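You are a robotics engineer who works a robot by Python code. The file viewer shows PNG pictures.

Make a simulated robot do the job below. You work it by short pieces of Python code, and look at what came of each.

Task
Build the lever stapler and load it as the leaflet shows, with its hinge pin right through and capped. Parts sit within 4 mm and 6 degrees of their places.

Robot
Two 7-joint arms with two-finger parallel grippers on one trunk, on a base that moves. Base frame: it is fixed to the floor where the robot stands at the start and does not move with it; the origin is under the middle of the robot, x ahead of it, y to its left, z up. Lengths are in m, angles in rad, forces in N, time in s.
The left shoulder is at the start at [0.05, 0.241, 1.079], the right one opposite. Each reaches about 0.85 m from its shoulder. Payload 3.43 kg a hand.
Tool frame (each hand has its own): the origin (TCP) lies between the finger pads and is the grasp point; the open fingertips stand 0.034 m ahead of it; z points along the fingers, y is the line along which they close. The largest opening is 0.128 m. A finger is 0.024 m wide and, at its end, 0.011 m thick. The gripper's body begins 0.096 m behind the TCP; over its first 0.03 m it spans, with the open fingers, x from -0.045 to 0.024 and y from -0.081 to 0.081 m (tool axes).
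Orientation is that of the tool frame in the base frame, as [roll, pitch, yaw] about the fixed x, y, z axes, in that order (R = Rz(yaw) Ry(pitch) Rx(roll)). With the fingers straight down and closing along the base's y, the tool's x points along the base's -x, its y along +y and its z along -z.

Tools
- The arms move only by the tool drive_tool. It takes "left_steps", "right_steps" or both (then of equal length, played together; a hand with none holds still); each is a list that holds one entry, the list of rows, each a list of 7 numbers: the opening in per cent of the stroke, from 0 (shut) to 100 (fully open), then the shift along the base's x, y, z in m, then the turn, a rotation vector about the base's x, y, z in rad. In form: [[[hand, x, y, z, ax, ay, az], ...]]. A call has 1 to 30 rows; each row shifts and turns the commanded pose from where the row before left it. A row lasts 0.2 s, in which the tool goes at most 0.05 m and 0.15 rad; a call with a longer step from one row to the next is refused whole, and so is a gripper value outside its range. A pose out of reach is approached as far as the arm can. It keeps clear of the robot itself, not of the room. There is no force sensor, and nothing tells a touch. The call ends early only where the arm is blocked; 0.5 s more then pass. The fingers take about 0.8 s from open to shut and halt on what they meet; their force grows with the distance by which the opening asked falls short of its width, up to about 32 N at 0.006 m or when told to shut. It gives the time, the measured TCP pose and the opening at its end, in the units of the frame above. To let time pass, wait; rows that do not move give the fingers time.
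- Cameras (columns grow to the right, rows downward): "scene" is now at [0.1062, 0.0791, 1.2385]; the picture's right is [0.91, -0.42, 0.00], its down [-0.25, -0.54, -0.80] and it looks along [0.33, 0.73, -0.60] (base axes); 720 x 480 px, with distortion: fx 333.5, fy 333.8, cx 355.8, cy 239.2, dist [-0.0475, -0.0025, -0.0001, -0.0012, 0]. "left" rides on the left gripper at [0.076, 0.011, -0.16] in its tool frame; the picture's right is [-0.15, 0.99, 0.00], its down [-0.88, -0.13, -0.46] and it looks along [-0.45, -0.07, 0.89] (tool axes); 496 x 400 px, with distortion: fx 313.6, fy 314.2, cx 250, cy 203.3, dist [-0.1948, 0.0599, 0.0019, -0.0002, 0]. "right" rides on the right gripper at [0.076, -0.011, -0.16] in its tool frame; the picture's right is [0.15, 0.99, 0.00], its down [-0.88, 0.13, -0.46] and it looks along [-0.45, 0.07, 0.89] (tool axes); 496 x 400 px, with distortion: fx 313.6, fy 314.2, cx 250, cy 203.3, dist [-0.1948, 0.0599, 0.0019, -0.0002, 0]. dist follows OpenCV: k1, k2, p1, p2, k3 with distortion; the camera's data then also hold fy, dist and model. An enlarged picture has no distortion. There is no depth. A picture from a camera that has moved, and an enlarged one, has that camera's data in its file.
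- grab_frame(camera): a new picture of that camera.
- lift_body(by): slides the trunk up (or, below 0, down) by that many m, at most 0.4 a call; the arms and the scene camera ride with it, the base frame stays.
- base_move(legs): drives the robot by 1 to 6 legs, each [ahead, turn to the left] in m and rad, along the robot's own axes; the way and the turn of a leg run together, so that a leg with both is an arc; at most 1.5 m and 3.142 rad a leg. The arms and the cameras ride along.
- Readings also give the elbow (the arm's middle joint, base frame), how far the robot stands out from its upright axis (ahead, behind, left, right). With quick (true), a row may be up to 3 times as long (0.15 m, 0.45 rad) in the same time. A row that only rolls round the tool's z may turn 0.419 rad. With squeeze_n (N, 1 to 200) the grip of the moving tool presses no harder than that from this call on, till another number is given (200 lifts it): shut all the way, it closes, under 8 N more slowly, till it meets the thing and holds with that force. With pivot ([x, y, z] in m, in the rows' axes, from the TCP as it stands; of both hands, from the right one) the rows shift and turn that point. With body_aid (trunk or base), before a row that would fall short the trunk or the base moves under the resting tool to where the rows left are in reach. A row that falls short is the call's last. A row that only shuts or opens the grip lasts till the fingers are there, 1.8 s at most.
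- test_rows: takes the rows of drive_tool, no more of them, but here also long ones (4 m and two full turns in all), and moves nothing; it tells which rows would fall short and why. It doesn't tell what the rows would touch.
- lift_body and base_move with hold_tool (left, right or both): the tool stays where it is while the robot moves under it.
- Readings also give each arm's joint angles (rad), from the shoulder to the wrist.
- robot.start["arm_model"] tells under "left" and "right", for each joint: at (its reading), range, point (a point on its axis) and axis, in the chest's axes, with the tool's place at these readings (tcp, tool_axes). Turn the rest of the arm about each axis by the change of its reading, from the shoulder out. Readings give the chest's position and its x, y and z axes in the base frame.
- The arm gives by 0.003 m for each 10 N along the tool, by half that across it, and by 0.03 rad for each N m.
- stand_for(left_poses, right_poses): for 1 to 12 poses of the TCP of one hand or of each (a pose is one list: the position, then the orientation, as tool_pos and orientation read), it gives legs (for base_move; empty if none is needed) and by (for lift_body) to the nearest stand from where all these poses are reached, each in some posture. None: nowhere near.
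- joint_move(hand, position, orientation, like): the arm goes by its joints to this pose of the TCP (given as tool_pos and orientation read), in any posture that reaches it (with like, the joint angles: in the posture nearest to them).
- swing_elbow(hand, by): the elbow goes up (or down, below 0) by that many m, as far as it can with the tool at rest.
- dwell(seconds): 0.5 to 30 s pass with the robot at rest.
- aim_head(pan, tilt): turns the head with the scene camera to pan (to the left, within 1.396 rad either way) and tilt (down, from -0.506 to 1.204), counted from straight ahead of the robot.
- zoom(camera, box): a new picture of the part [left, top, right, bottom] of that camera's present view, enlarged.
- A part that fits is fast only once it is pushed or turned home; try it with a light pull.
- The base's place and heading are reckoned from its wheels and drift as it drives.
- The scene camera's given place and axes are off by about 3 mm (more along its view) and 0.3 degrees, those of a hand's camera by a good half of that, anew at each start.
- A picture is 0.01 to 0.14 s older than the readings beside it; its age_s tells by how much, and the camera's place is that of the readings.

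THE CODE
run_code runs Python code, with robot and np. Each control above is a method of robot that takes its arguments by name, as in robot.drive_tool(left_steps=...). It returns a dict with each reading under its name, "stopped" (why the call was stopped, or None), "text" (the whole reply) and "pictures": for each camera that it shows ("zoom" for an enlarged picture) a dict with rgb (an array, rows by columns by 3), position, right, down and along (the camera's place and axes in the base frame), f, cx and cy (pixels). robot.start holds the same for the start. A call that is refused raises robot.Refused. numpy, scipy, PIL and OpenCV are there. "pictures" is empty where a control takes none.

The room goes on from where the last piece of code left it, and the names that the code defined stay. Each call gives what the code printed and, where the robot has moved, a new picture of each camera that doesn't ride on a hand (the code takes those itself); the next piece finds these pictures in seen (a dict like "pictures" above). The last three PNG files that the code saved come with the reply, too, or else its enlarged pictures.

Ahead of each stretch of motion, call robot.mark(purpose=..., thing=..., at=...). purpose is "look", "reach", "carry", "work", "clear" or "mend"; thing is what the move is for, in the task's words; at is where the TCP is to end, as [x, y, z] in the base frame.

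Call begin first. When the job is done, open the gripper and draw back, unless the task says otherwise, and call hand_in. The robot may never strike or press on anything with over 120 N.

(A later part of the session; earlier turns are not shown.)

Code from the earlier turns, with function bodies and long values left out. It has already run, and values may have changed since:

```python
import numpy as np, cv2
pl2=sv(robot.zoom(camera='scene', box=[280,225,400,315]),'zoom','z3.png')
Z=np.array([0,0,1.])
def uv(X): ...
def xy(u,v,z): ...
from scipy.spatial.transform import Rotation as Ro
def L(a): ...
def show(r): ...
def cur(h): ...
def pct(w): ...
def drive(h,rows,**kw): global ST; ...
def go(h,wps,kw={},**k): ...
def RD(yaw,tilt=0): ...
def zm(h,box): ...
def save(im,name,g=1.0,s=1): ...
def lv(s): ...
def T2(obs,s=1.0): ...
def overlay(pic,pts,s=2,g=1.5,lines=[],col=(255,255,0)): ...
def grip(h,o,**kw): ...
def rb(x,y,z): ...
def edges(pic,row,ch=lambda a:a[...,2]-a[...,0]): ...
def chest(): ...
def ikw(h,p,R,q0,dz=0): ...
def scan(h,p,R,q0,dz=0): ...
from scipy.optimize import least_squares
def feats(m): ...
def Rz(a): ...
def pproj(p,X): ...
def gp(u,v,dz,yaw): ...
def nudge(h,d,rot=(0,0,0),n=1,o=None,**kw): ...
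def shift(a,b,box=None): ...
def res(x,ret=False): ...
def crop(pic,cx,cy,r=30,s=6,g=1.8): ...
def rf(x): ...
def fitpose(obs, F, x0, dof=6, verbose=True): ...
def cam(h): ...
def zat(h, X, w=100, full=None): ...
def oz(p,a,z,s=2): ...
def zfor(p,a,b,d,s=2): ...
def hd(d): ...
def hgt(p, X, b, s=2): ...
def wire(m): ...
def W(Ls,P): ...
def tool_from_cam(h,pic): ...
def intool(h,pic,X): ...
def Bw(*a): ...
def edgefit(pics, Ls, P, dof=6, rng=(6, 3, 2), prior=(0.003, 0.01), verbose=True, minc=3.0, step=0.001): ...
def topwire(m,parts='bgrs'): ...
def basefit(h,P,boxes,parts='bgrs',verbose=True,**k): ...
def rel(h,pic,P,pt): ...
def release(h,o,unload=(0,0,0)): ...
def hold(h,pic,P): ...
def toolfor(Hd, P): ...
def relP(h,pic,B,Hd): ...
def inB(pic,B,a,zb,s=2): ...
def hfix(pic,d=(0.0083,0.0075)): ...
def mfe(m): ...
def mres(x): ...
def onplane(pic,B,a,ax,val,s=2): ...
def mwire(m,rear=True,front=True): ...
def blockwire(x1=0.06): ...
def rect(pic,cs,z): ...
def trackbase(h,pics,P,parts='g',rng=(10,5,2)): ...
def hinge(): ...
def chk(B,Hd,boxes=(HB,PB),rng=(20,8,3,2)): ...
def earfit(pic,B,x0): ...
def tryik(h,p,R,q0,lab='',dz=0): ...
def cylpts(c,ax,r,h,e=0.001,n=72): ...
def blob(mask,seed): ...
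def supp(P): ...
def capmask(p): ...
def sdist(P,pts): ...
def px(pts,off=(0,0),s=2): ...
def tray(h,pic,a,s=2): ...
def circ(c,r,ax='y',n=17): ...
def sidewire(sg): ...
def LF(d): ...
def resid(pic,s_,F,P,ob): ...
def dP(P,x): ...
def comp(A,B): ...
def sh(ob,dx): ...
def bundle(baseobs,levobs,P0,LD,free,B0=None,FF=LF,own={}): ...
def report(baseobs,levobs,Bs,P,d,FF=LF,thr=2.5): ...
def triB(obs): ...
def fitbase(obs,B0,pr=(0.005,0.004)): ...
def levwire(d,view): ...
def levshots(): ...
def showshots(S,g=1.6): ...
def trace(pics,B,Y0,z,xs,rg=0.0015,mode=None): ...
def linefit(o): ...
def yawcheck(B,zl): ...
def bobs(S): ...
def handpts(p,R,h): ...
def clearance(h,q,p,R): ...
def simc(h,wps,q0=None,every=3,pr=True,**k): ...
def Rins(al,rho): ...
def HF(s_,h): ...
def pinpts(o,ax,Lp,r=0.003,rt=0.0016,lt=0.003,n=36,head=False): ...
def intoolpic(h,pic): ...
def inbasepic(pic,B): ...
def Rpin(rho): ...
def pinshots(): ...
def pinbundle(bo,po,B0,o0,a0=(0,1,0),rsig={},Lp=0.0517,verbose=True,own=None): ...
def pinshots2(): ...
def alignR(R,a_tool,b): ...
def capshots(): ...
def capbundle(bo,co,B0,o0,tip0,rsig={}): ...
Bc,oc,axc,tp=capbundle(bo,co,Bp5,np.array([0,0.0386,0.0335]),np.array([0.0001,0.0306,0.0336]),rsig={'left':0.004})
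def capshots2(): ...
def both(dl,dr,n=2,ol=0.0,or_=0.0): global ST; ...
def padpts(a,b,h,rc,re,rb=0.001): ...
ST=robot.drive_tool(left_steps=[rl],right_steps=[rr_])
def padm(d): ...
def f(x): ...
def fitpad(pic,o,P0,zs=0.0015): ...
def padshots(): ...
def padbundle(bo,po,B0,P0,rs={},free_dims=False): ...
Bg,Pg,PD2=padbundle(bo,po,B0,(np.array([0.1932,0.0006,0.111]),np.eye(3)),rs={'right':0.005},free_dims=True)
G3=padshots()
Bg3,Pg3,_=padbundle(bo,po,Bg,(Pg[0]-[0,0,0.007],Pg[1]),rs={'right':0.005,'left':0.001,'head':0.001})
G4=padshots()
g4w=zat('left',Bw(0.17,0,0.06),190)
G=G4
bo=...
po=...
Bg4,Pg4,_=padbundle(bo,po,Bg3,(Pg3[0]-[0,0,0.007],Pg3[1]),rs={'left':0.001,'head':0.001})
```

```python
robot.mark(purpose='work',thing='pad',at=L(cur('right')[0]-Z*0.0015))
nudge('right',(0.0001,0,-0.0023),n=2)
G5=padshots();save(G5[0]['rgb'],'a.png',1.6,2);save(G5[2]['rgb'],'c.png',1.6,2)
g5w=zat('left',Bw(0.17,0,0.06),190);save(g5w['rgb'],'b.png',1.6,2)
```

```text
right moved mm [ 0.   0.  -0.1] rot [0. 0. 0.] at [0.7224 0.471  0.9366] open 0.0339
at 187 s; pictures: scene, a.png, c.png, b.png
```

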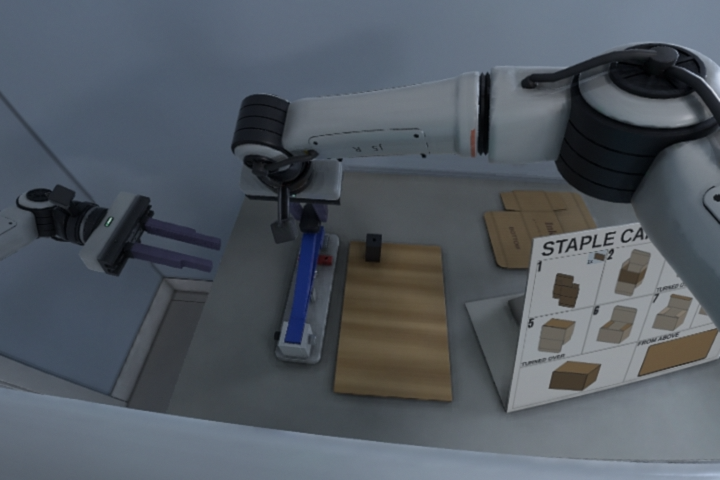

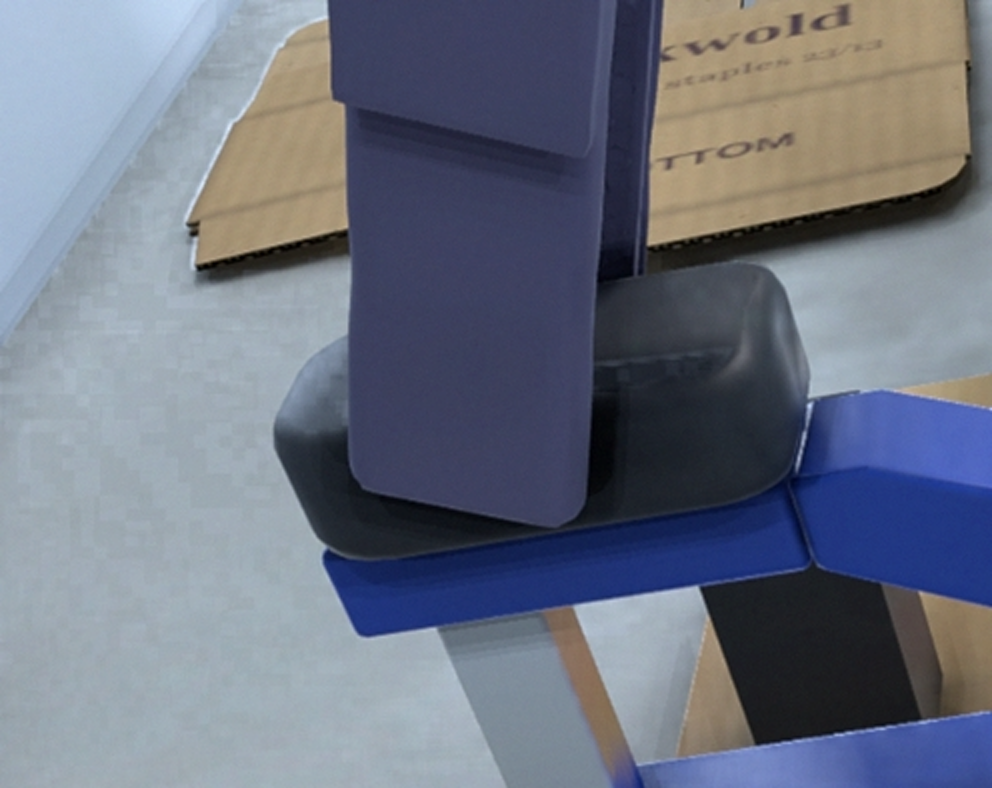

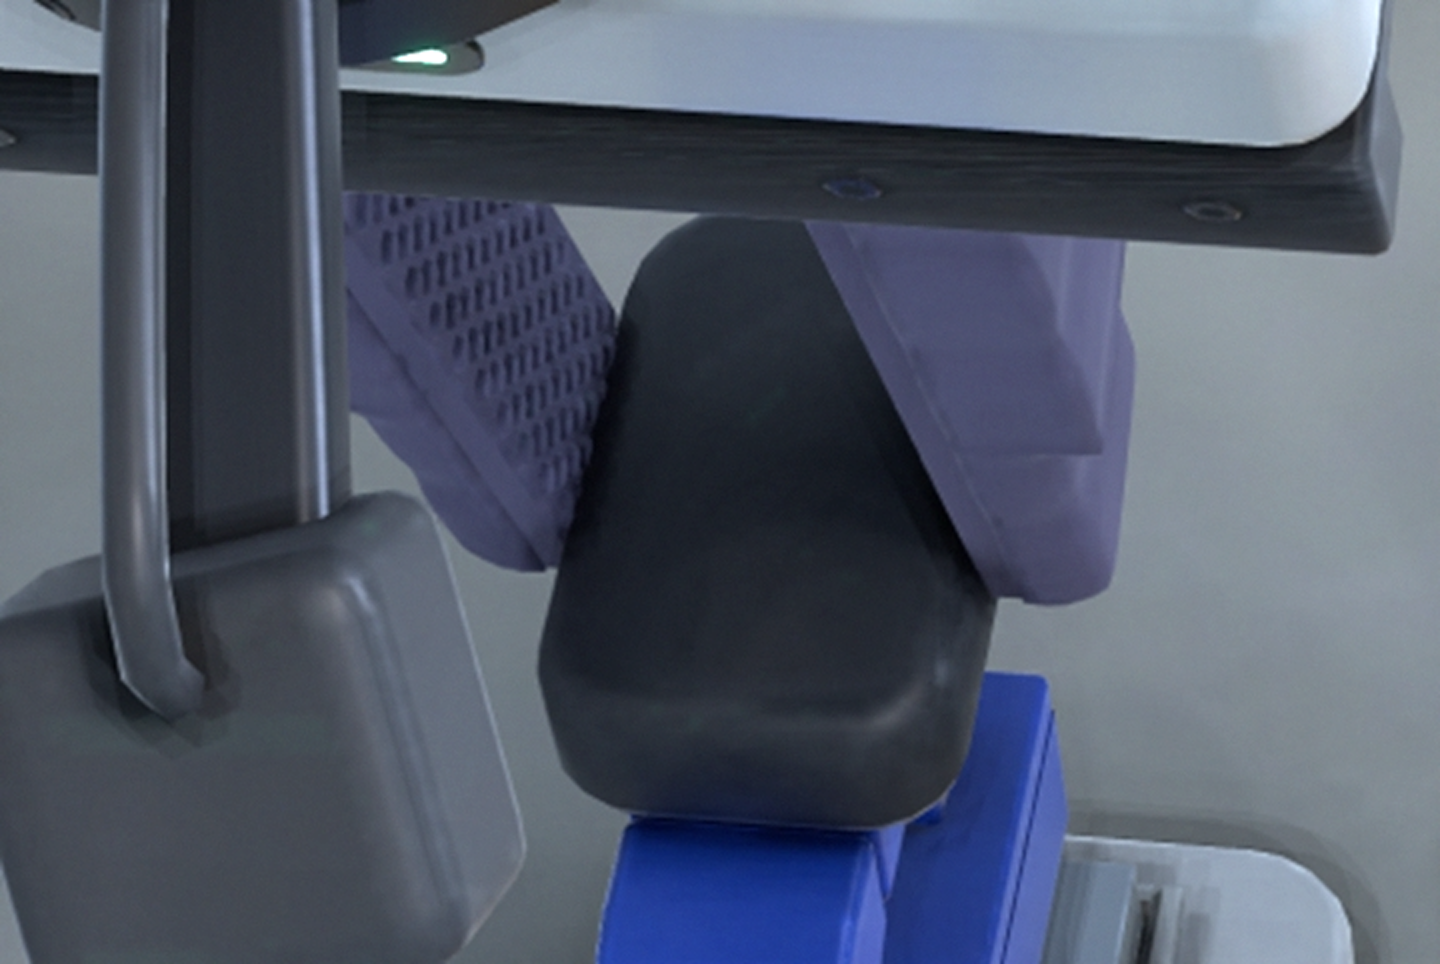

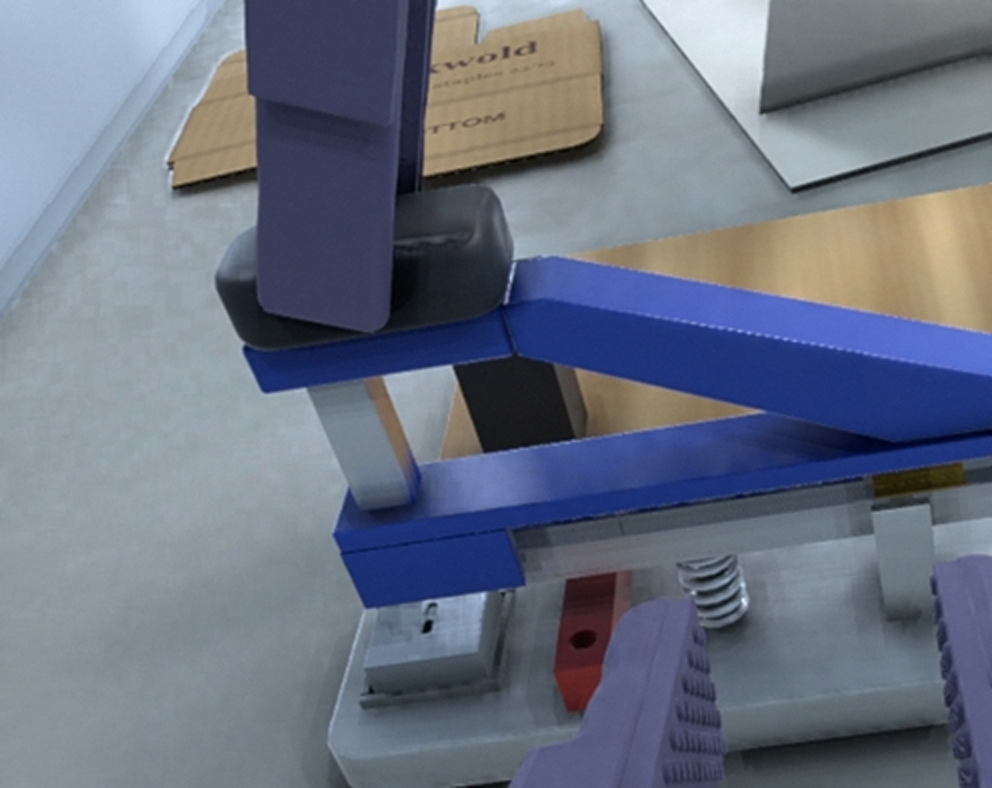

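```python
nudge('right',(0,0,-0.0033),n=2)
G6=padshots();g6w=zat('left',Bw(0.17,0,0.06),190)
save(G6[0]['rgb'],'a.png',1.6,2);save(G6[2]['rgb'],'c.png',1.6,2);save(g6w['rgb'],'b.png',1.6,2)
```

```text
right moved mm [ 0.3 -0.5 -0.4] rot [ 0.0055 -0.003  -0.0007] at [0.7227 0.4706 0.9362] open 0.0339
at 188 s; pictures: scene, a.png, c.png, b.png
```

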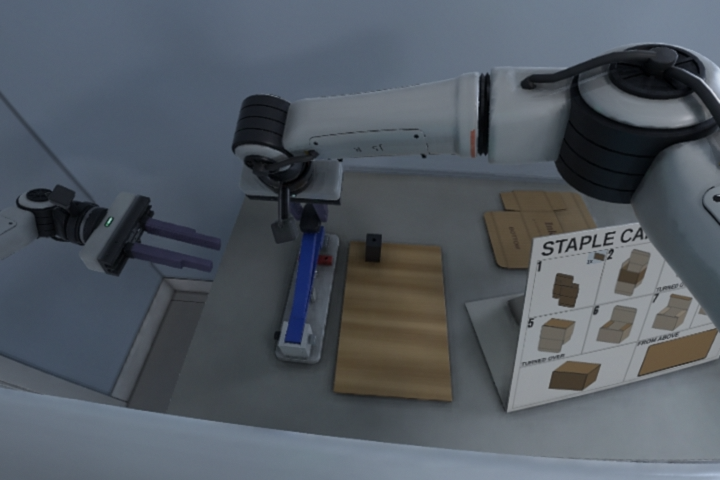

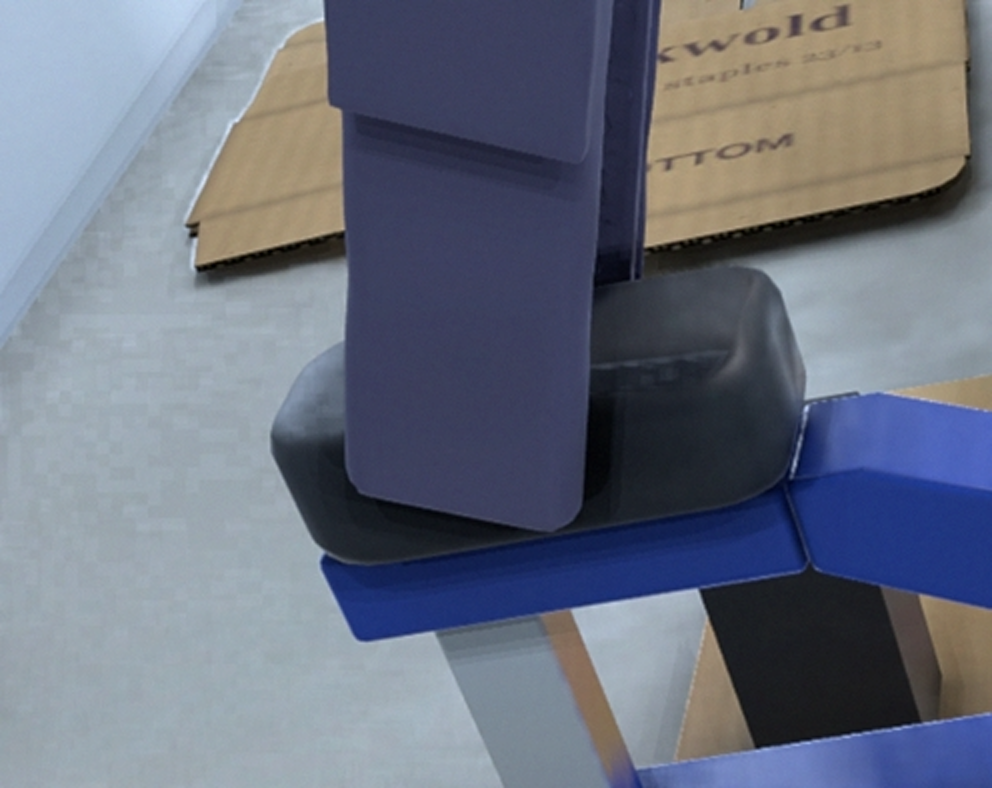

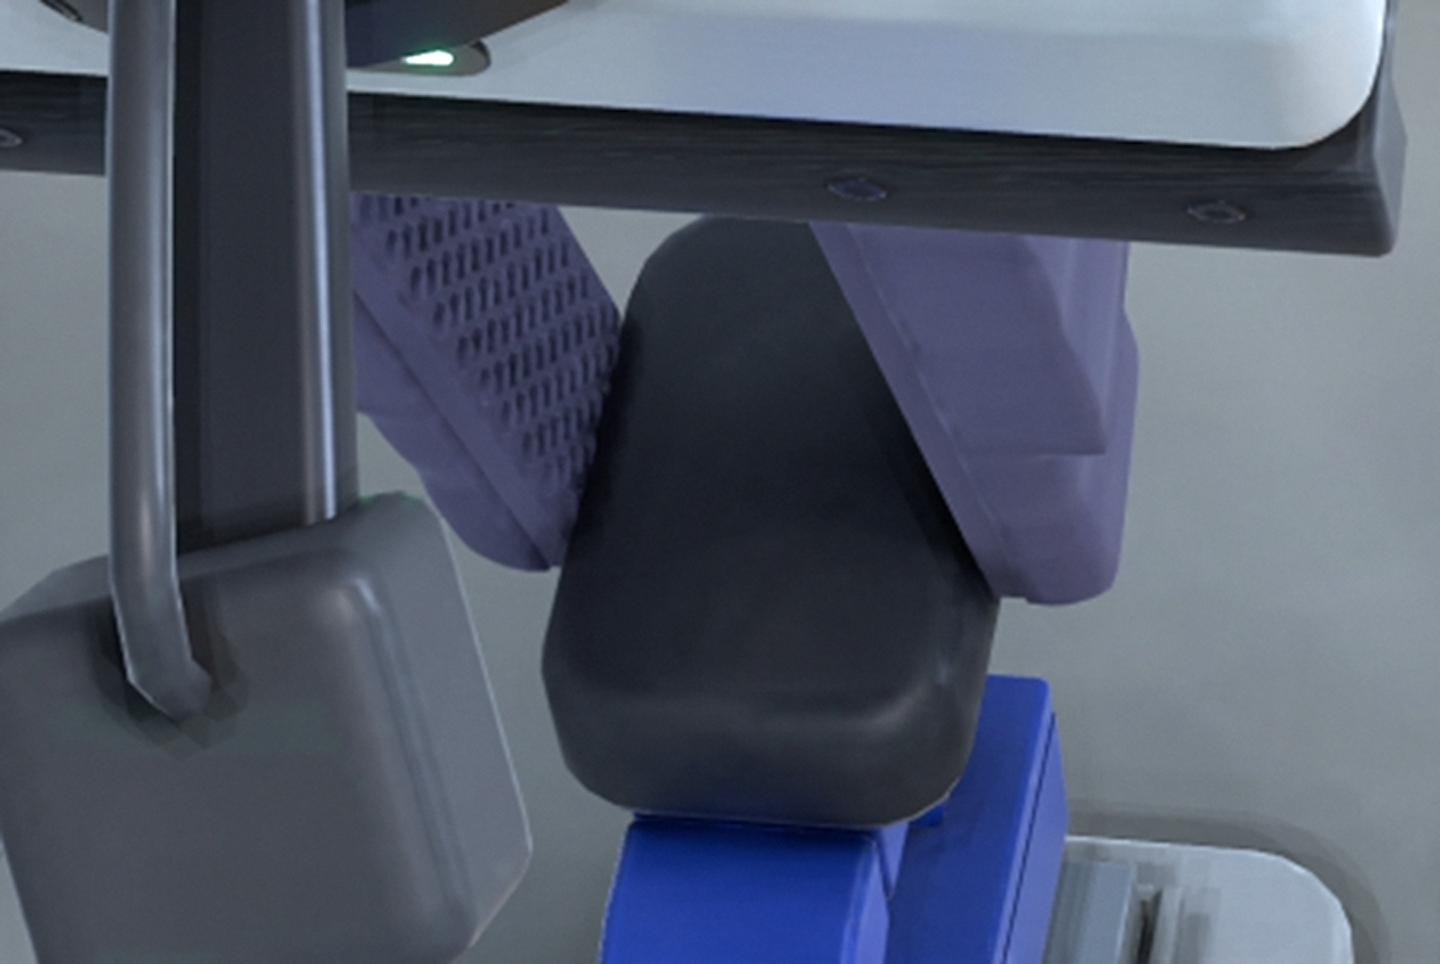

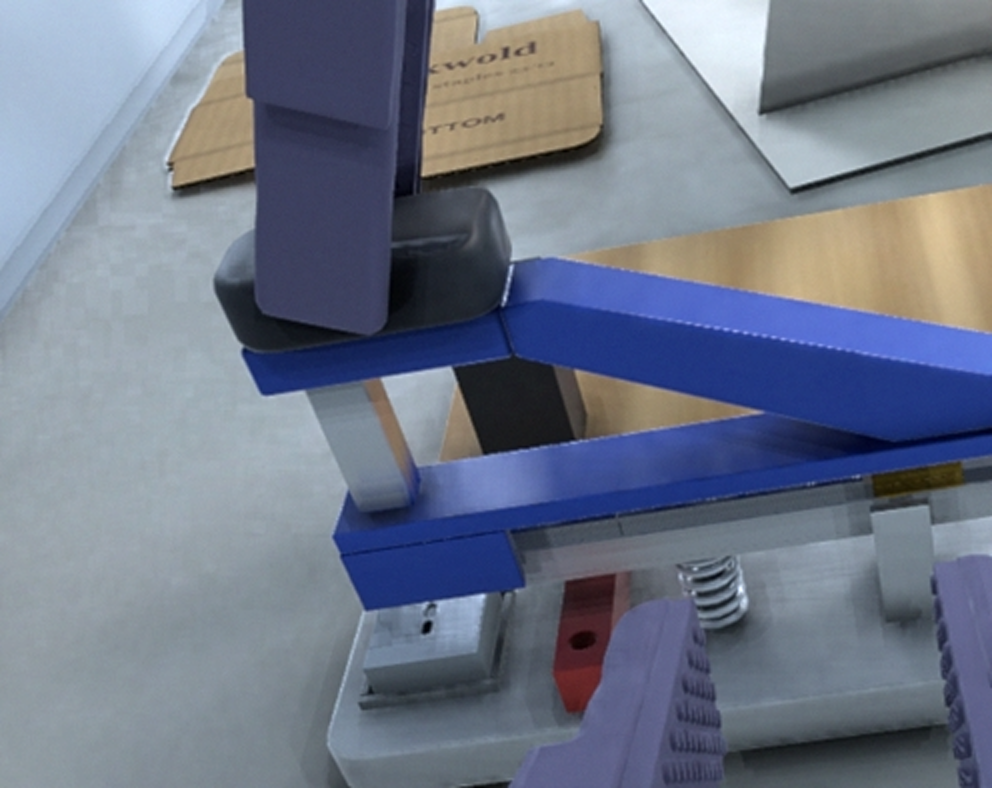

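```python
pend=xy(0.66,0.33,1.03)
robot.mark(purpose='clear',thing='pad',at=L(pend))
drive('right',[[0.0,0,0,0.0028,0,0,0]]*2+[[42.0,0,0,0,0,0,0]]);print(ST['right_opening'],uv(ST['right_tool_pos']))
p0,R0=cur('right');wr=[(p0+Z*0.045,R0,42,0.03),(pend,R0,42)]
simc('right',wr,pr=False,rnd=0.3);go('right',wr,rnd=0.3)
f_=cam('left');z1=zat('left',Bw(0.11,0,0.05),300,full=f_);z2=zat('scene',Bw(0.11,0,0.05),230);f2=cam('right')
save(z1['rgb'],'a.png',1.6,2.5);save(z2['rgb'],'b.png',1.6,2);save(f2['rgb'],'c.png',1.5,2)
```

```text
0.054 [0.7215 0.4686 0.9362]
 rows 7 min clear [0.134 0.098 1.03 ] emax 0.0000 q [ 1.85  0.29 -1.76  1.95 -1.76  1.39 -1.47] elb [0.56 0.03 1.3 ]
right rows 7 err mm [ 2.2  1.  -0.5] rot [ 0.    -0.002 -0.   ] at [0.6622 0.331  1.0295] open 0.054 q [1.847, 0.29, -1.761, 1.943, -1.768, 1.395, -1.473] elb [0.5581 0.0321 1.3013]
at 191 s; pictures: scene, a.png, b.png, c.png
```

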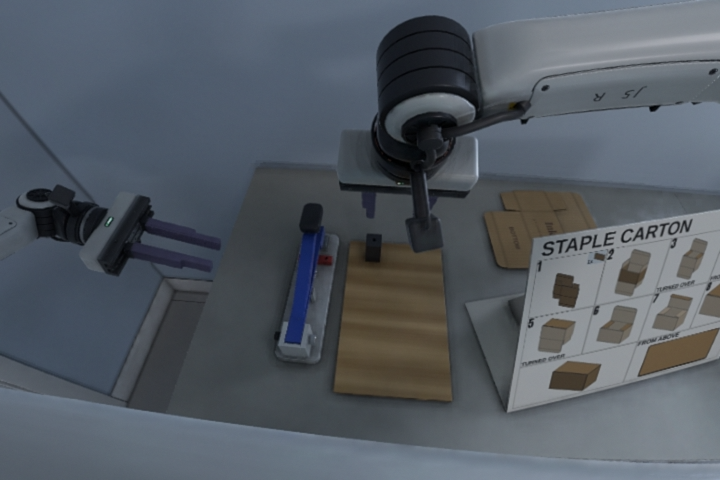

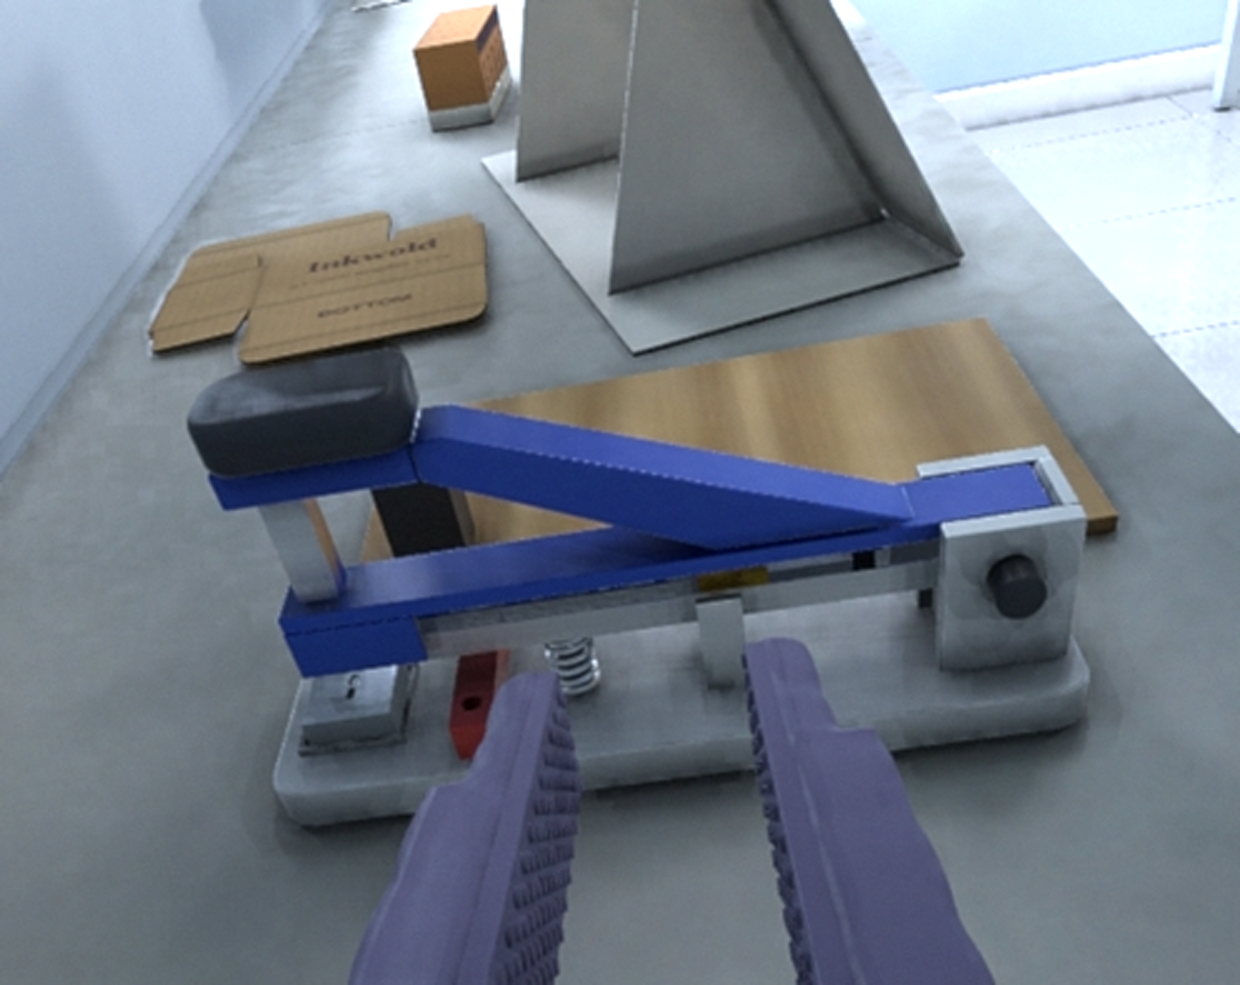

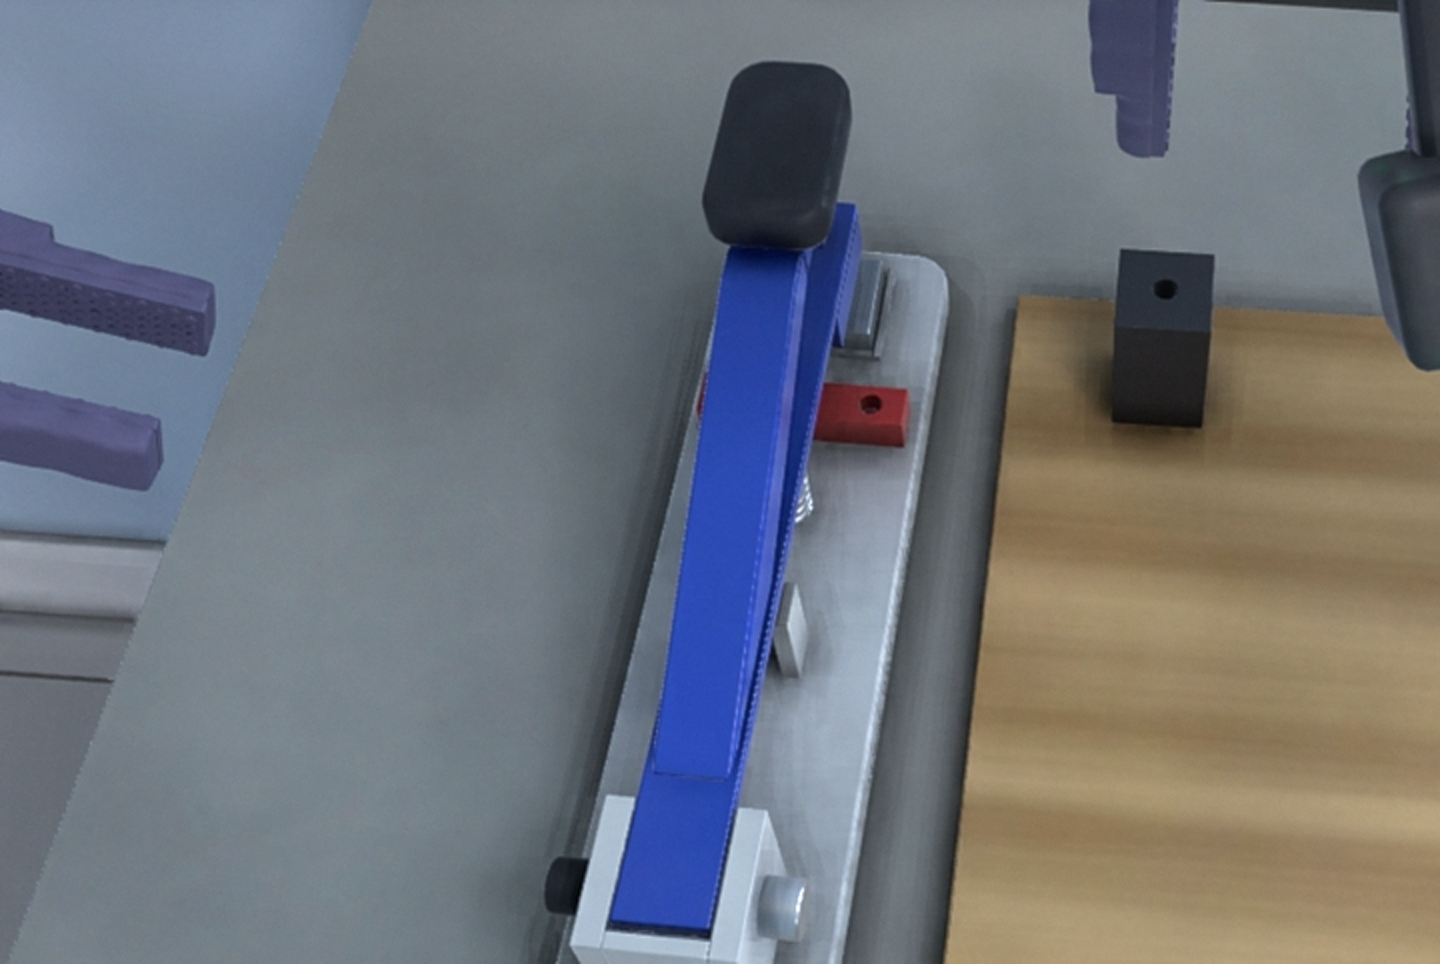

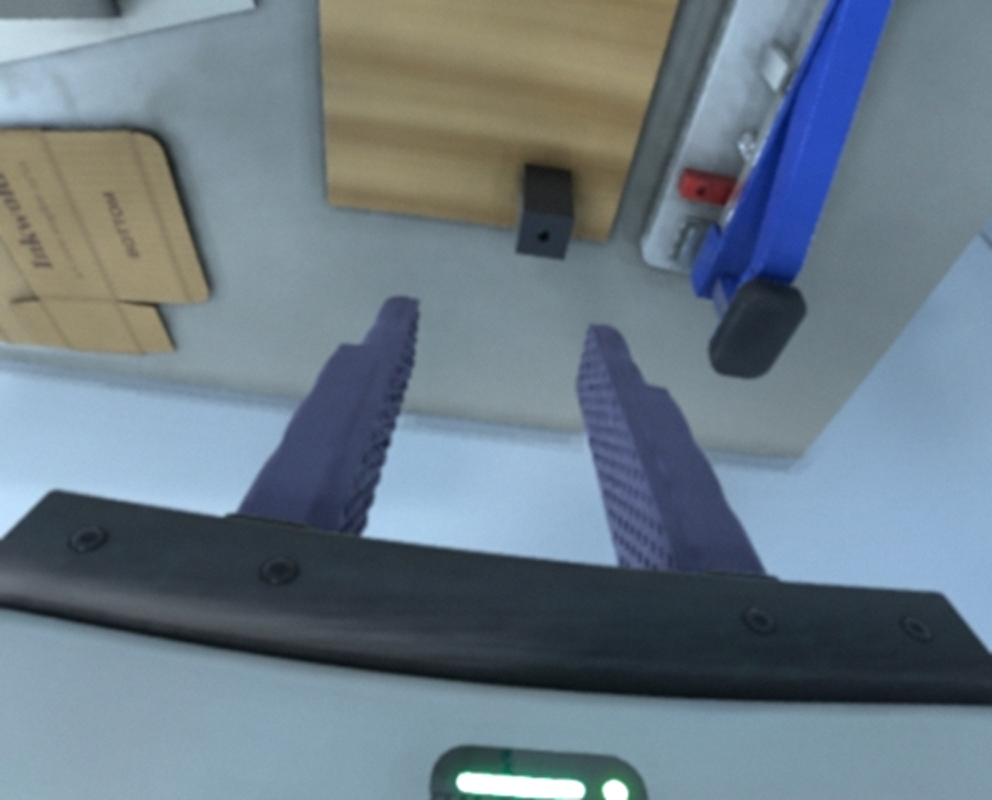

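```python
k1=zat('scene',Bw(0,0,0.034),70);k2=zat('scene',Bw(0.185,0,0.1),80);k3=zat('left',Bw(0,0.01,0.03),90);k4=zat('left',Bw(0.195,0,0.103),100);k5=zat('left',Bw(0.11,0,0.035),150)
save(np.hstack([k1['rgb'][:478],k2['rgb'][:478]]),'a.png',1.6,1)
save(np.hstack([k3['rgb'][:394],k4['rgb'][:394],k5['rgb'][:394]]),'b.png',1.6,1)
src=px([(1072,130),(1213,25),(1249,105),(1110,217)]).astype(np.float32);dst=np.float32([(100,100),(100+280*4,100),(100+280*4,100+76*4),(100,100+76*4)])
save(cv2.warpPerspective(pl2['rgb'],cv2.getPerspectiveTransform(src,dst),(1320,504),flags=cv2.INTER_CUBIC),'c.png',1.7)
```

```text
at 191 s; pictures: a.png, b.png, c.png
```

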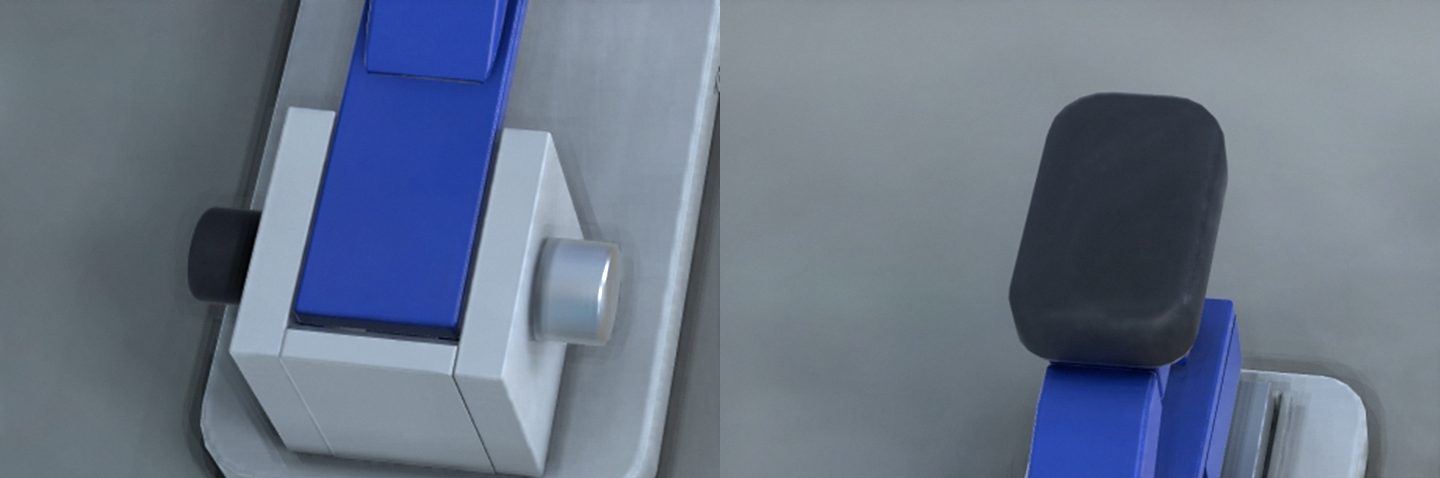

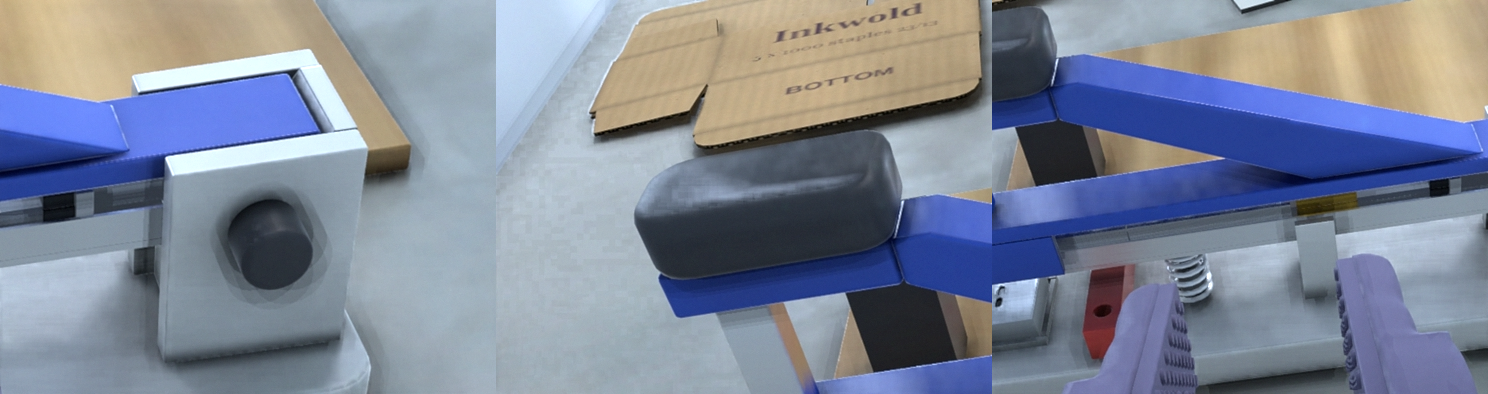

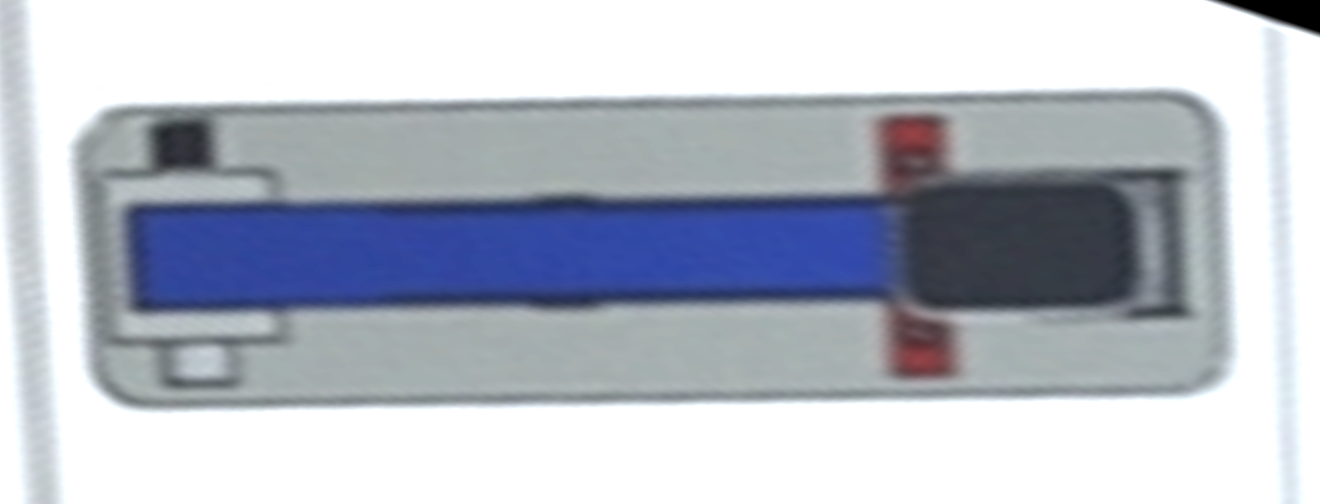

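```python
bo={'left':[(k4,1,sh(dict(kFL=(658,278),kFLb=(678,319),kRL=(893,240),kRLb=(903,283)),496))],
    'head':[(k2,1,sh(dict(gL=(1046,366),gR=(1155,373),lTFR=(1233,299),R1R=(1291,395)),720))]}
po={'left':[(k4,px([(635,217),(640,198),(655,177),(680,161),(770,143),(862,130),(882,134),(894,155),(902,190),(892,236),(875,248),(780,263),(685,279),(665,275),(654,263)],(-496,0),1))],
    'head':[(k2,px([(1008,296),(1018,340),(1032,355),(1050,362),(1100,365),(1160,368),(1182,360),(1198,342),(1213,255),(1227,175),(1223,132),(1210,108),(1185,96),(1100,92),(1072,100),(1053,120),(1030,205)],(-720,0),1))]}
Bf,Pf,_=padbundle(bo,po,Bg4,(Pg4[0],np.eye(3)),rs={'left':0.001,'head':0.001})
print('pad yaw deg',np.degrees(Ro.from_matrix(Pf[1]).as_rotvec()))
bo={'head':[(k1,1,dict(TRL=(230,352),TRR=(504,380),TFR=(552,131),IFR=(505,127),TFL=(289,107),IFL=(336,111),IRL=(280,357),IRR=(455,375),BRL=(288,452),BRR=(545,476)))]}
Bk=fitbase(bo['head'],Bc['head'],pr=(0.003,0.001))
for n,a in (('cap end',(188,262)),('head end',(621,275))):
    r_=0.0075 if n=='cap end' else 0.00795
    def f(y): return sdist(pproj(k1,cylpts(np.array([0,y[0],0.0334]),[0,np.sign(y[0]),0],r_,0.0126 if n=='cap end' else 0.0119,e=0.001).reshape(-1,3)@Bk[1].T+Bk[0]),[a])
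    y=least_squares(f,[0.0214 if n=='cap end' else -0.0214],x_scale=0.001).x[0];print(n,'gap to wall mm',round((abs(y)-0.0214)*1000,2))
show(ST)
```

```text
left base [0.5352 0.4729 0.797 ] [ 0.0027  0.0024 -0.0096]
head base [0.5324 0.4651 0.7956] [-0.0094  0.0141 -0.0122]
pad [193.07   0.38  98.35] rot [-0.0064 -0.0094  0.0218] dims [59.4 35.8 15.8  9.4  3.8  2.   0. ] sd [0.22 0.23 0.24 9.66 5.64 6.48] rms 1.19 max 3.2
pad yaw deg [-0.3659628  -0.54139407  1.2504653 ]
base [0.5346 0.4653 0.7926] [-0.0098  0.0078 -0.0114] max 1.2
cap end gap to wall mm 0.4
head end gap to wall mm -0.39
left uv [0.6392 0.6481 0.9115] rpy [-3.136, -1.253, -1.143] open 0.032 q [0.604, 1.136, -0.97, 1.22, 2.609, -1.424, 1.187] elb [0.362  0.8601 1.1055]
right uv [0.6622 0.331  1.0295] rpy [3.135, 0.401, -2.704] open 0.054 q [1.847, 0.29, -1.761, 1.943, -1.768, 1.395, -1.473] elb [0.5581 0.0321 1.3013]
t 190.7 robot [0.2212 0.3433 0.    ] -0.01 chest [0.0527, 0.407, 1.2202] head [0.098, 0.949] out [0.482, 0.28, 0.584, 0.367] stopped None
at 191 s; pictures: none, as the robot has not moved
```

Request:
hand_in()

```text
Handed in.
```

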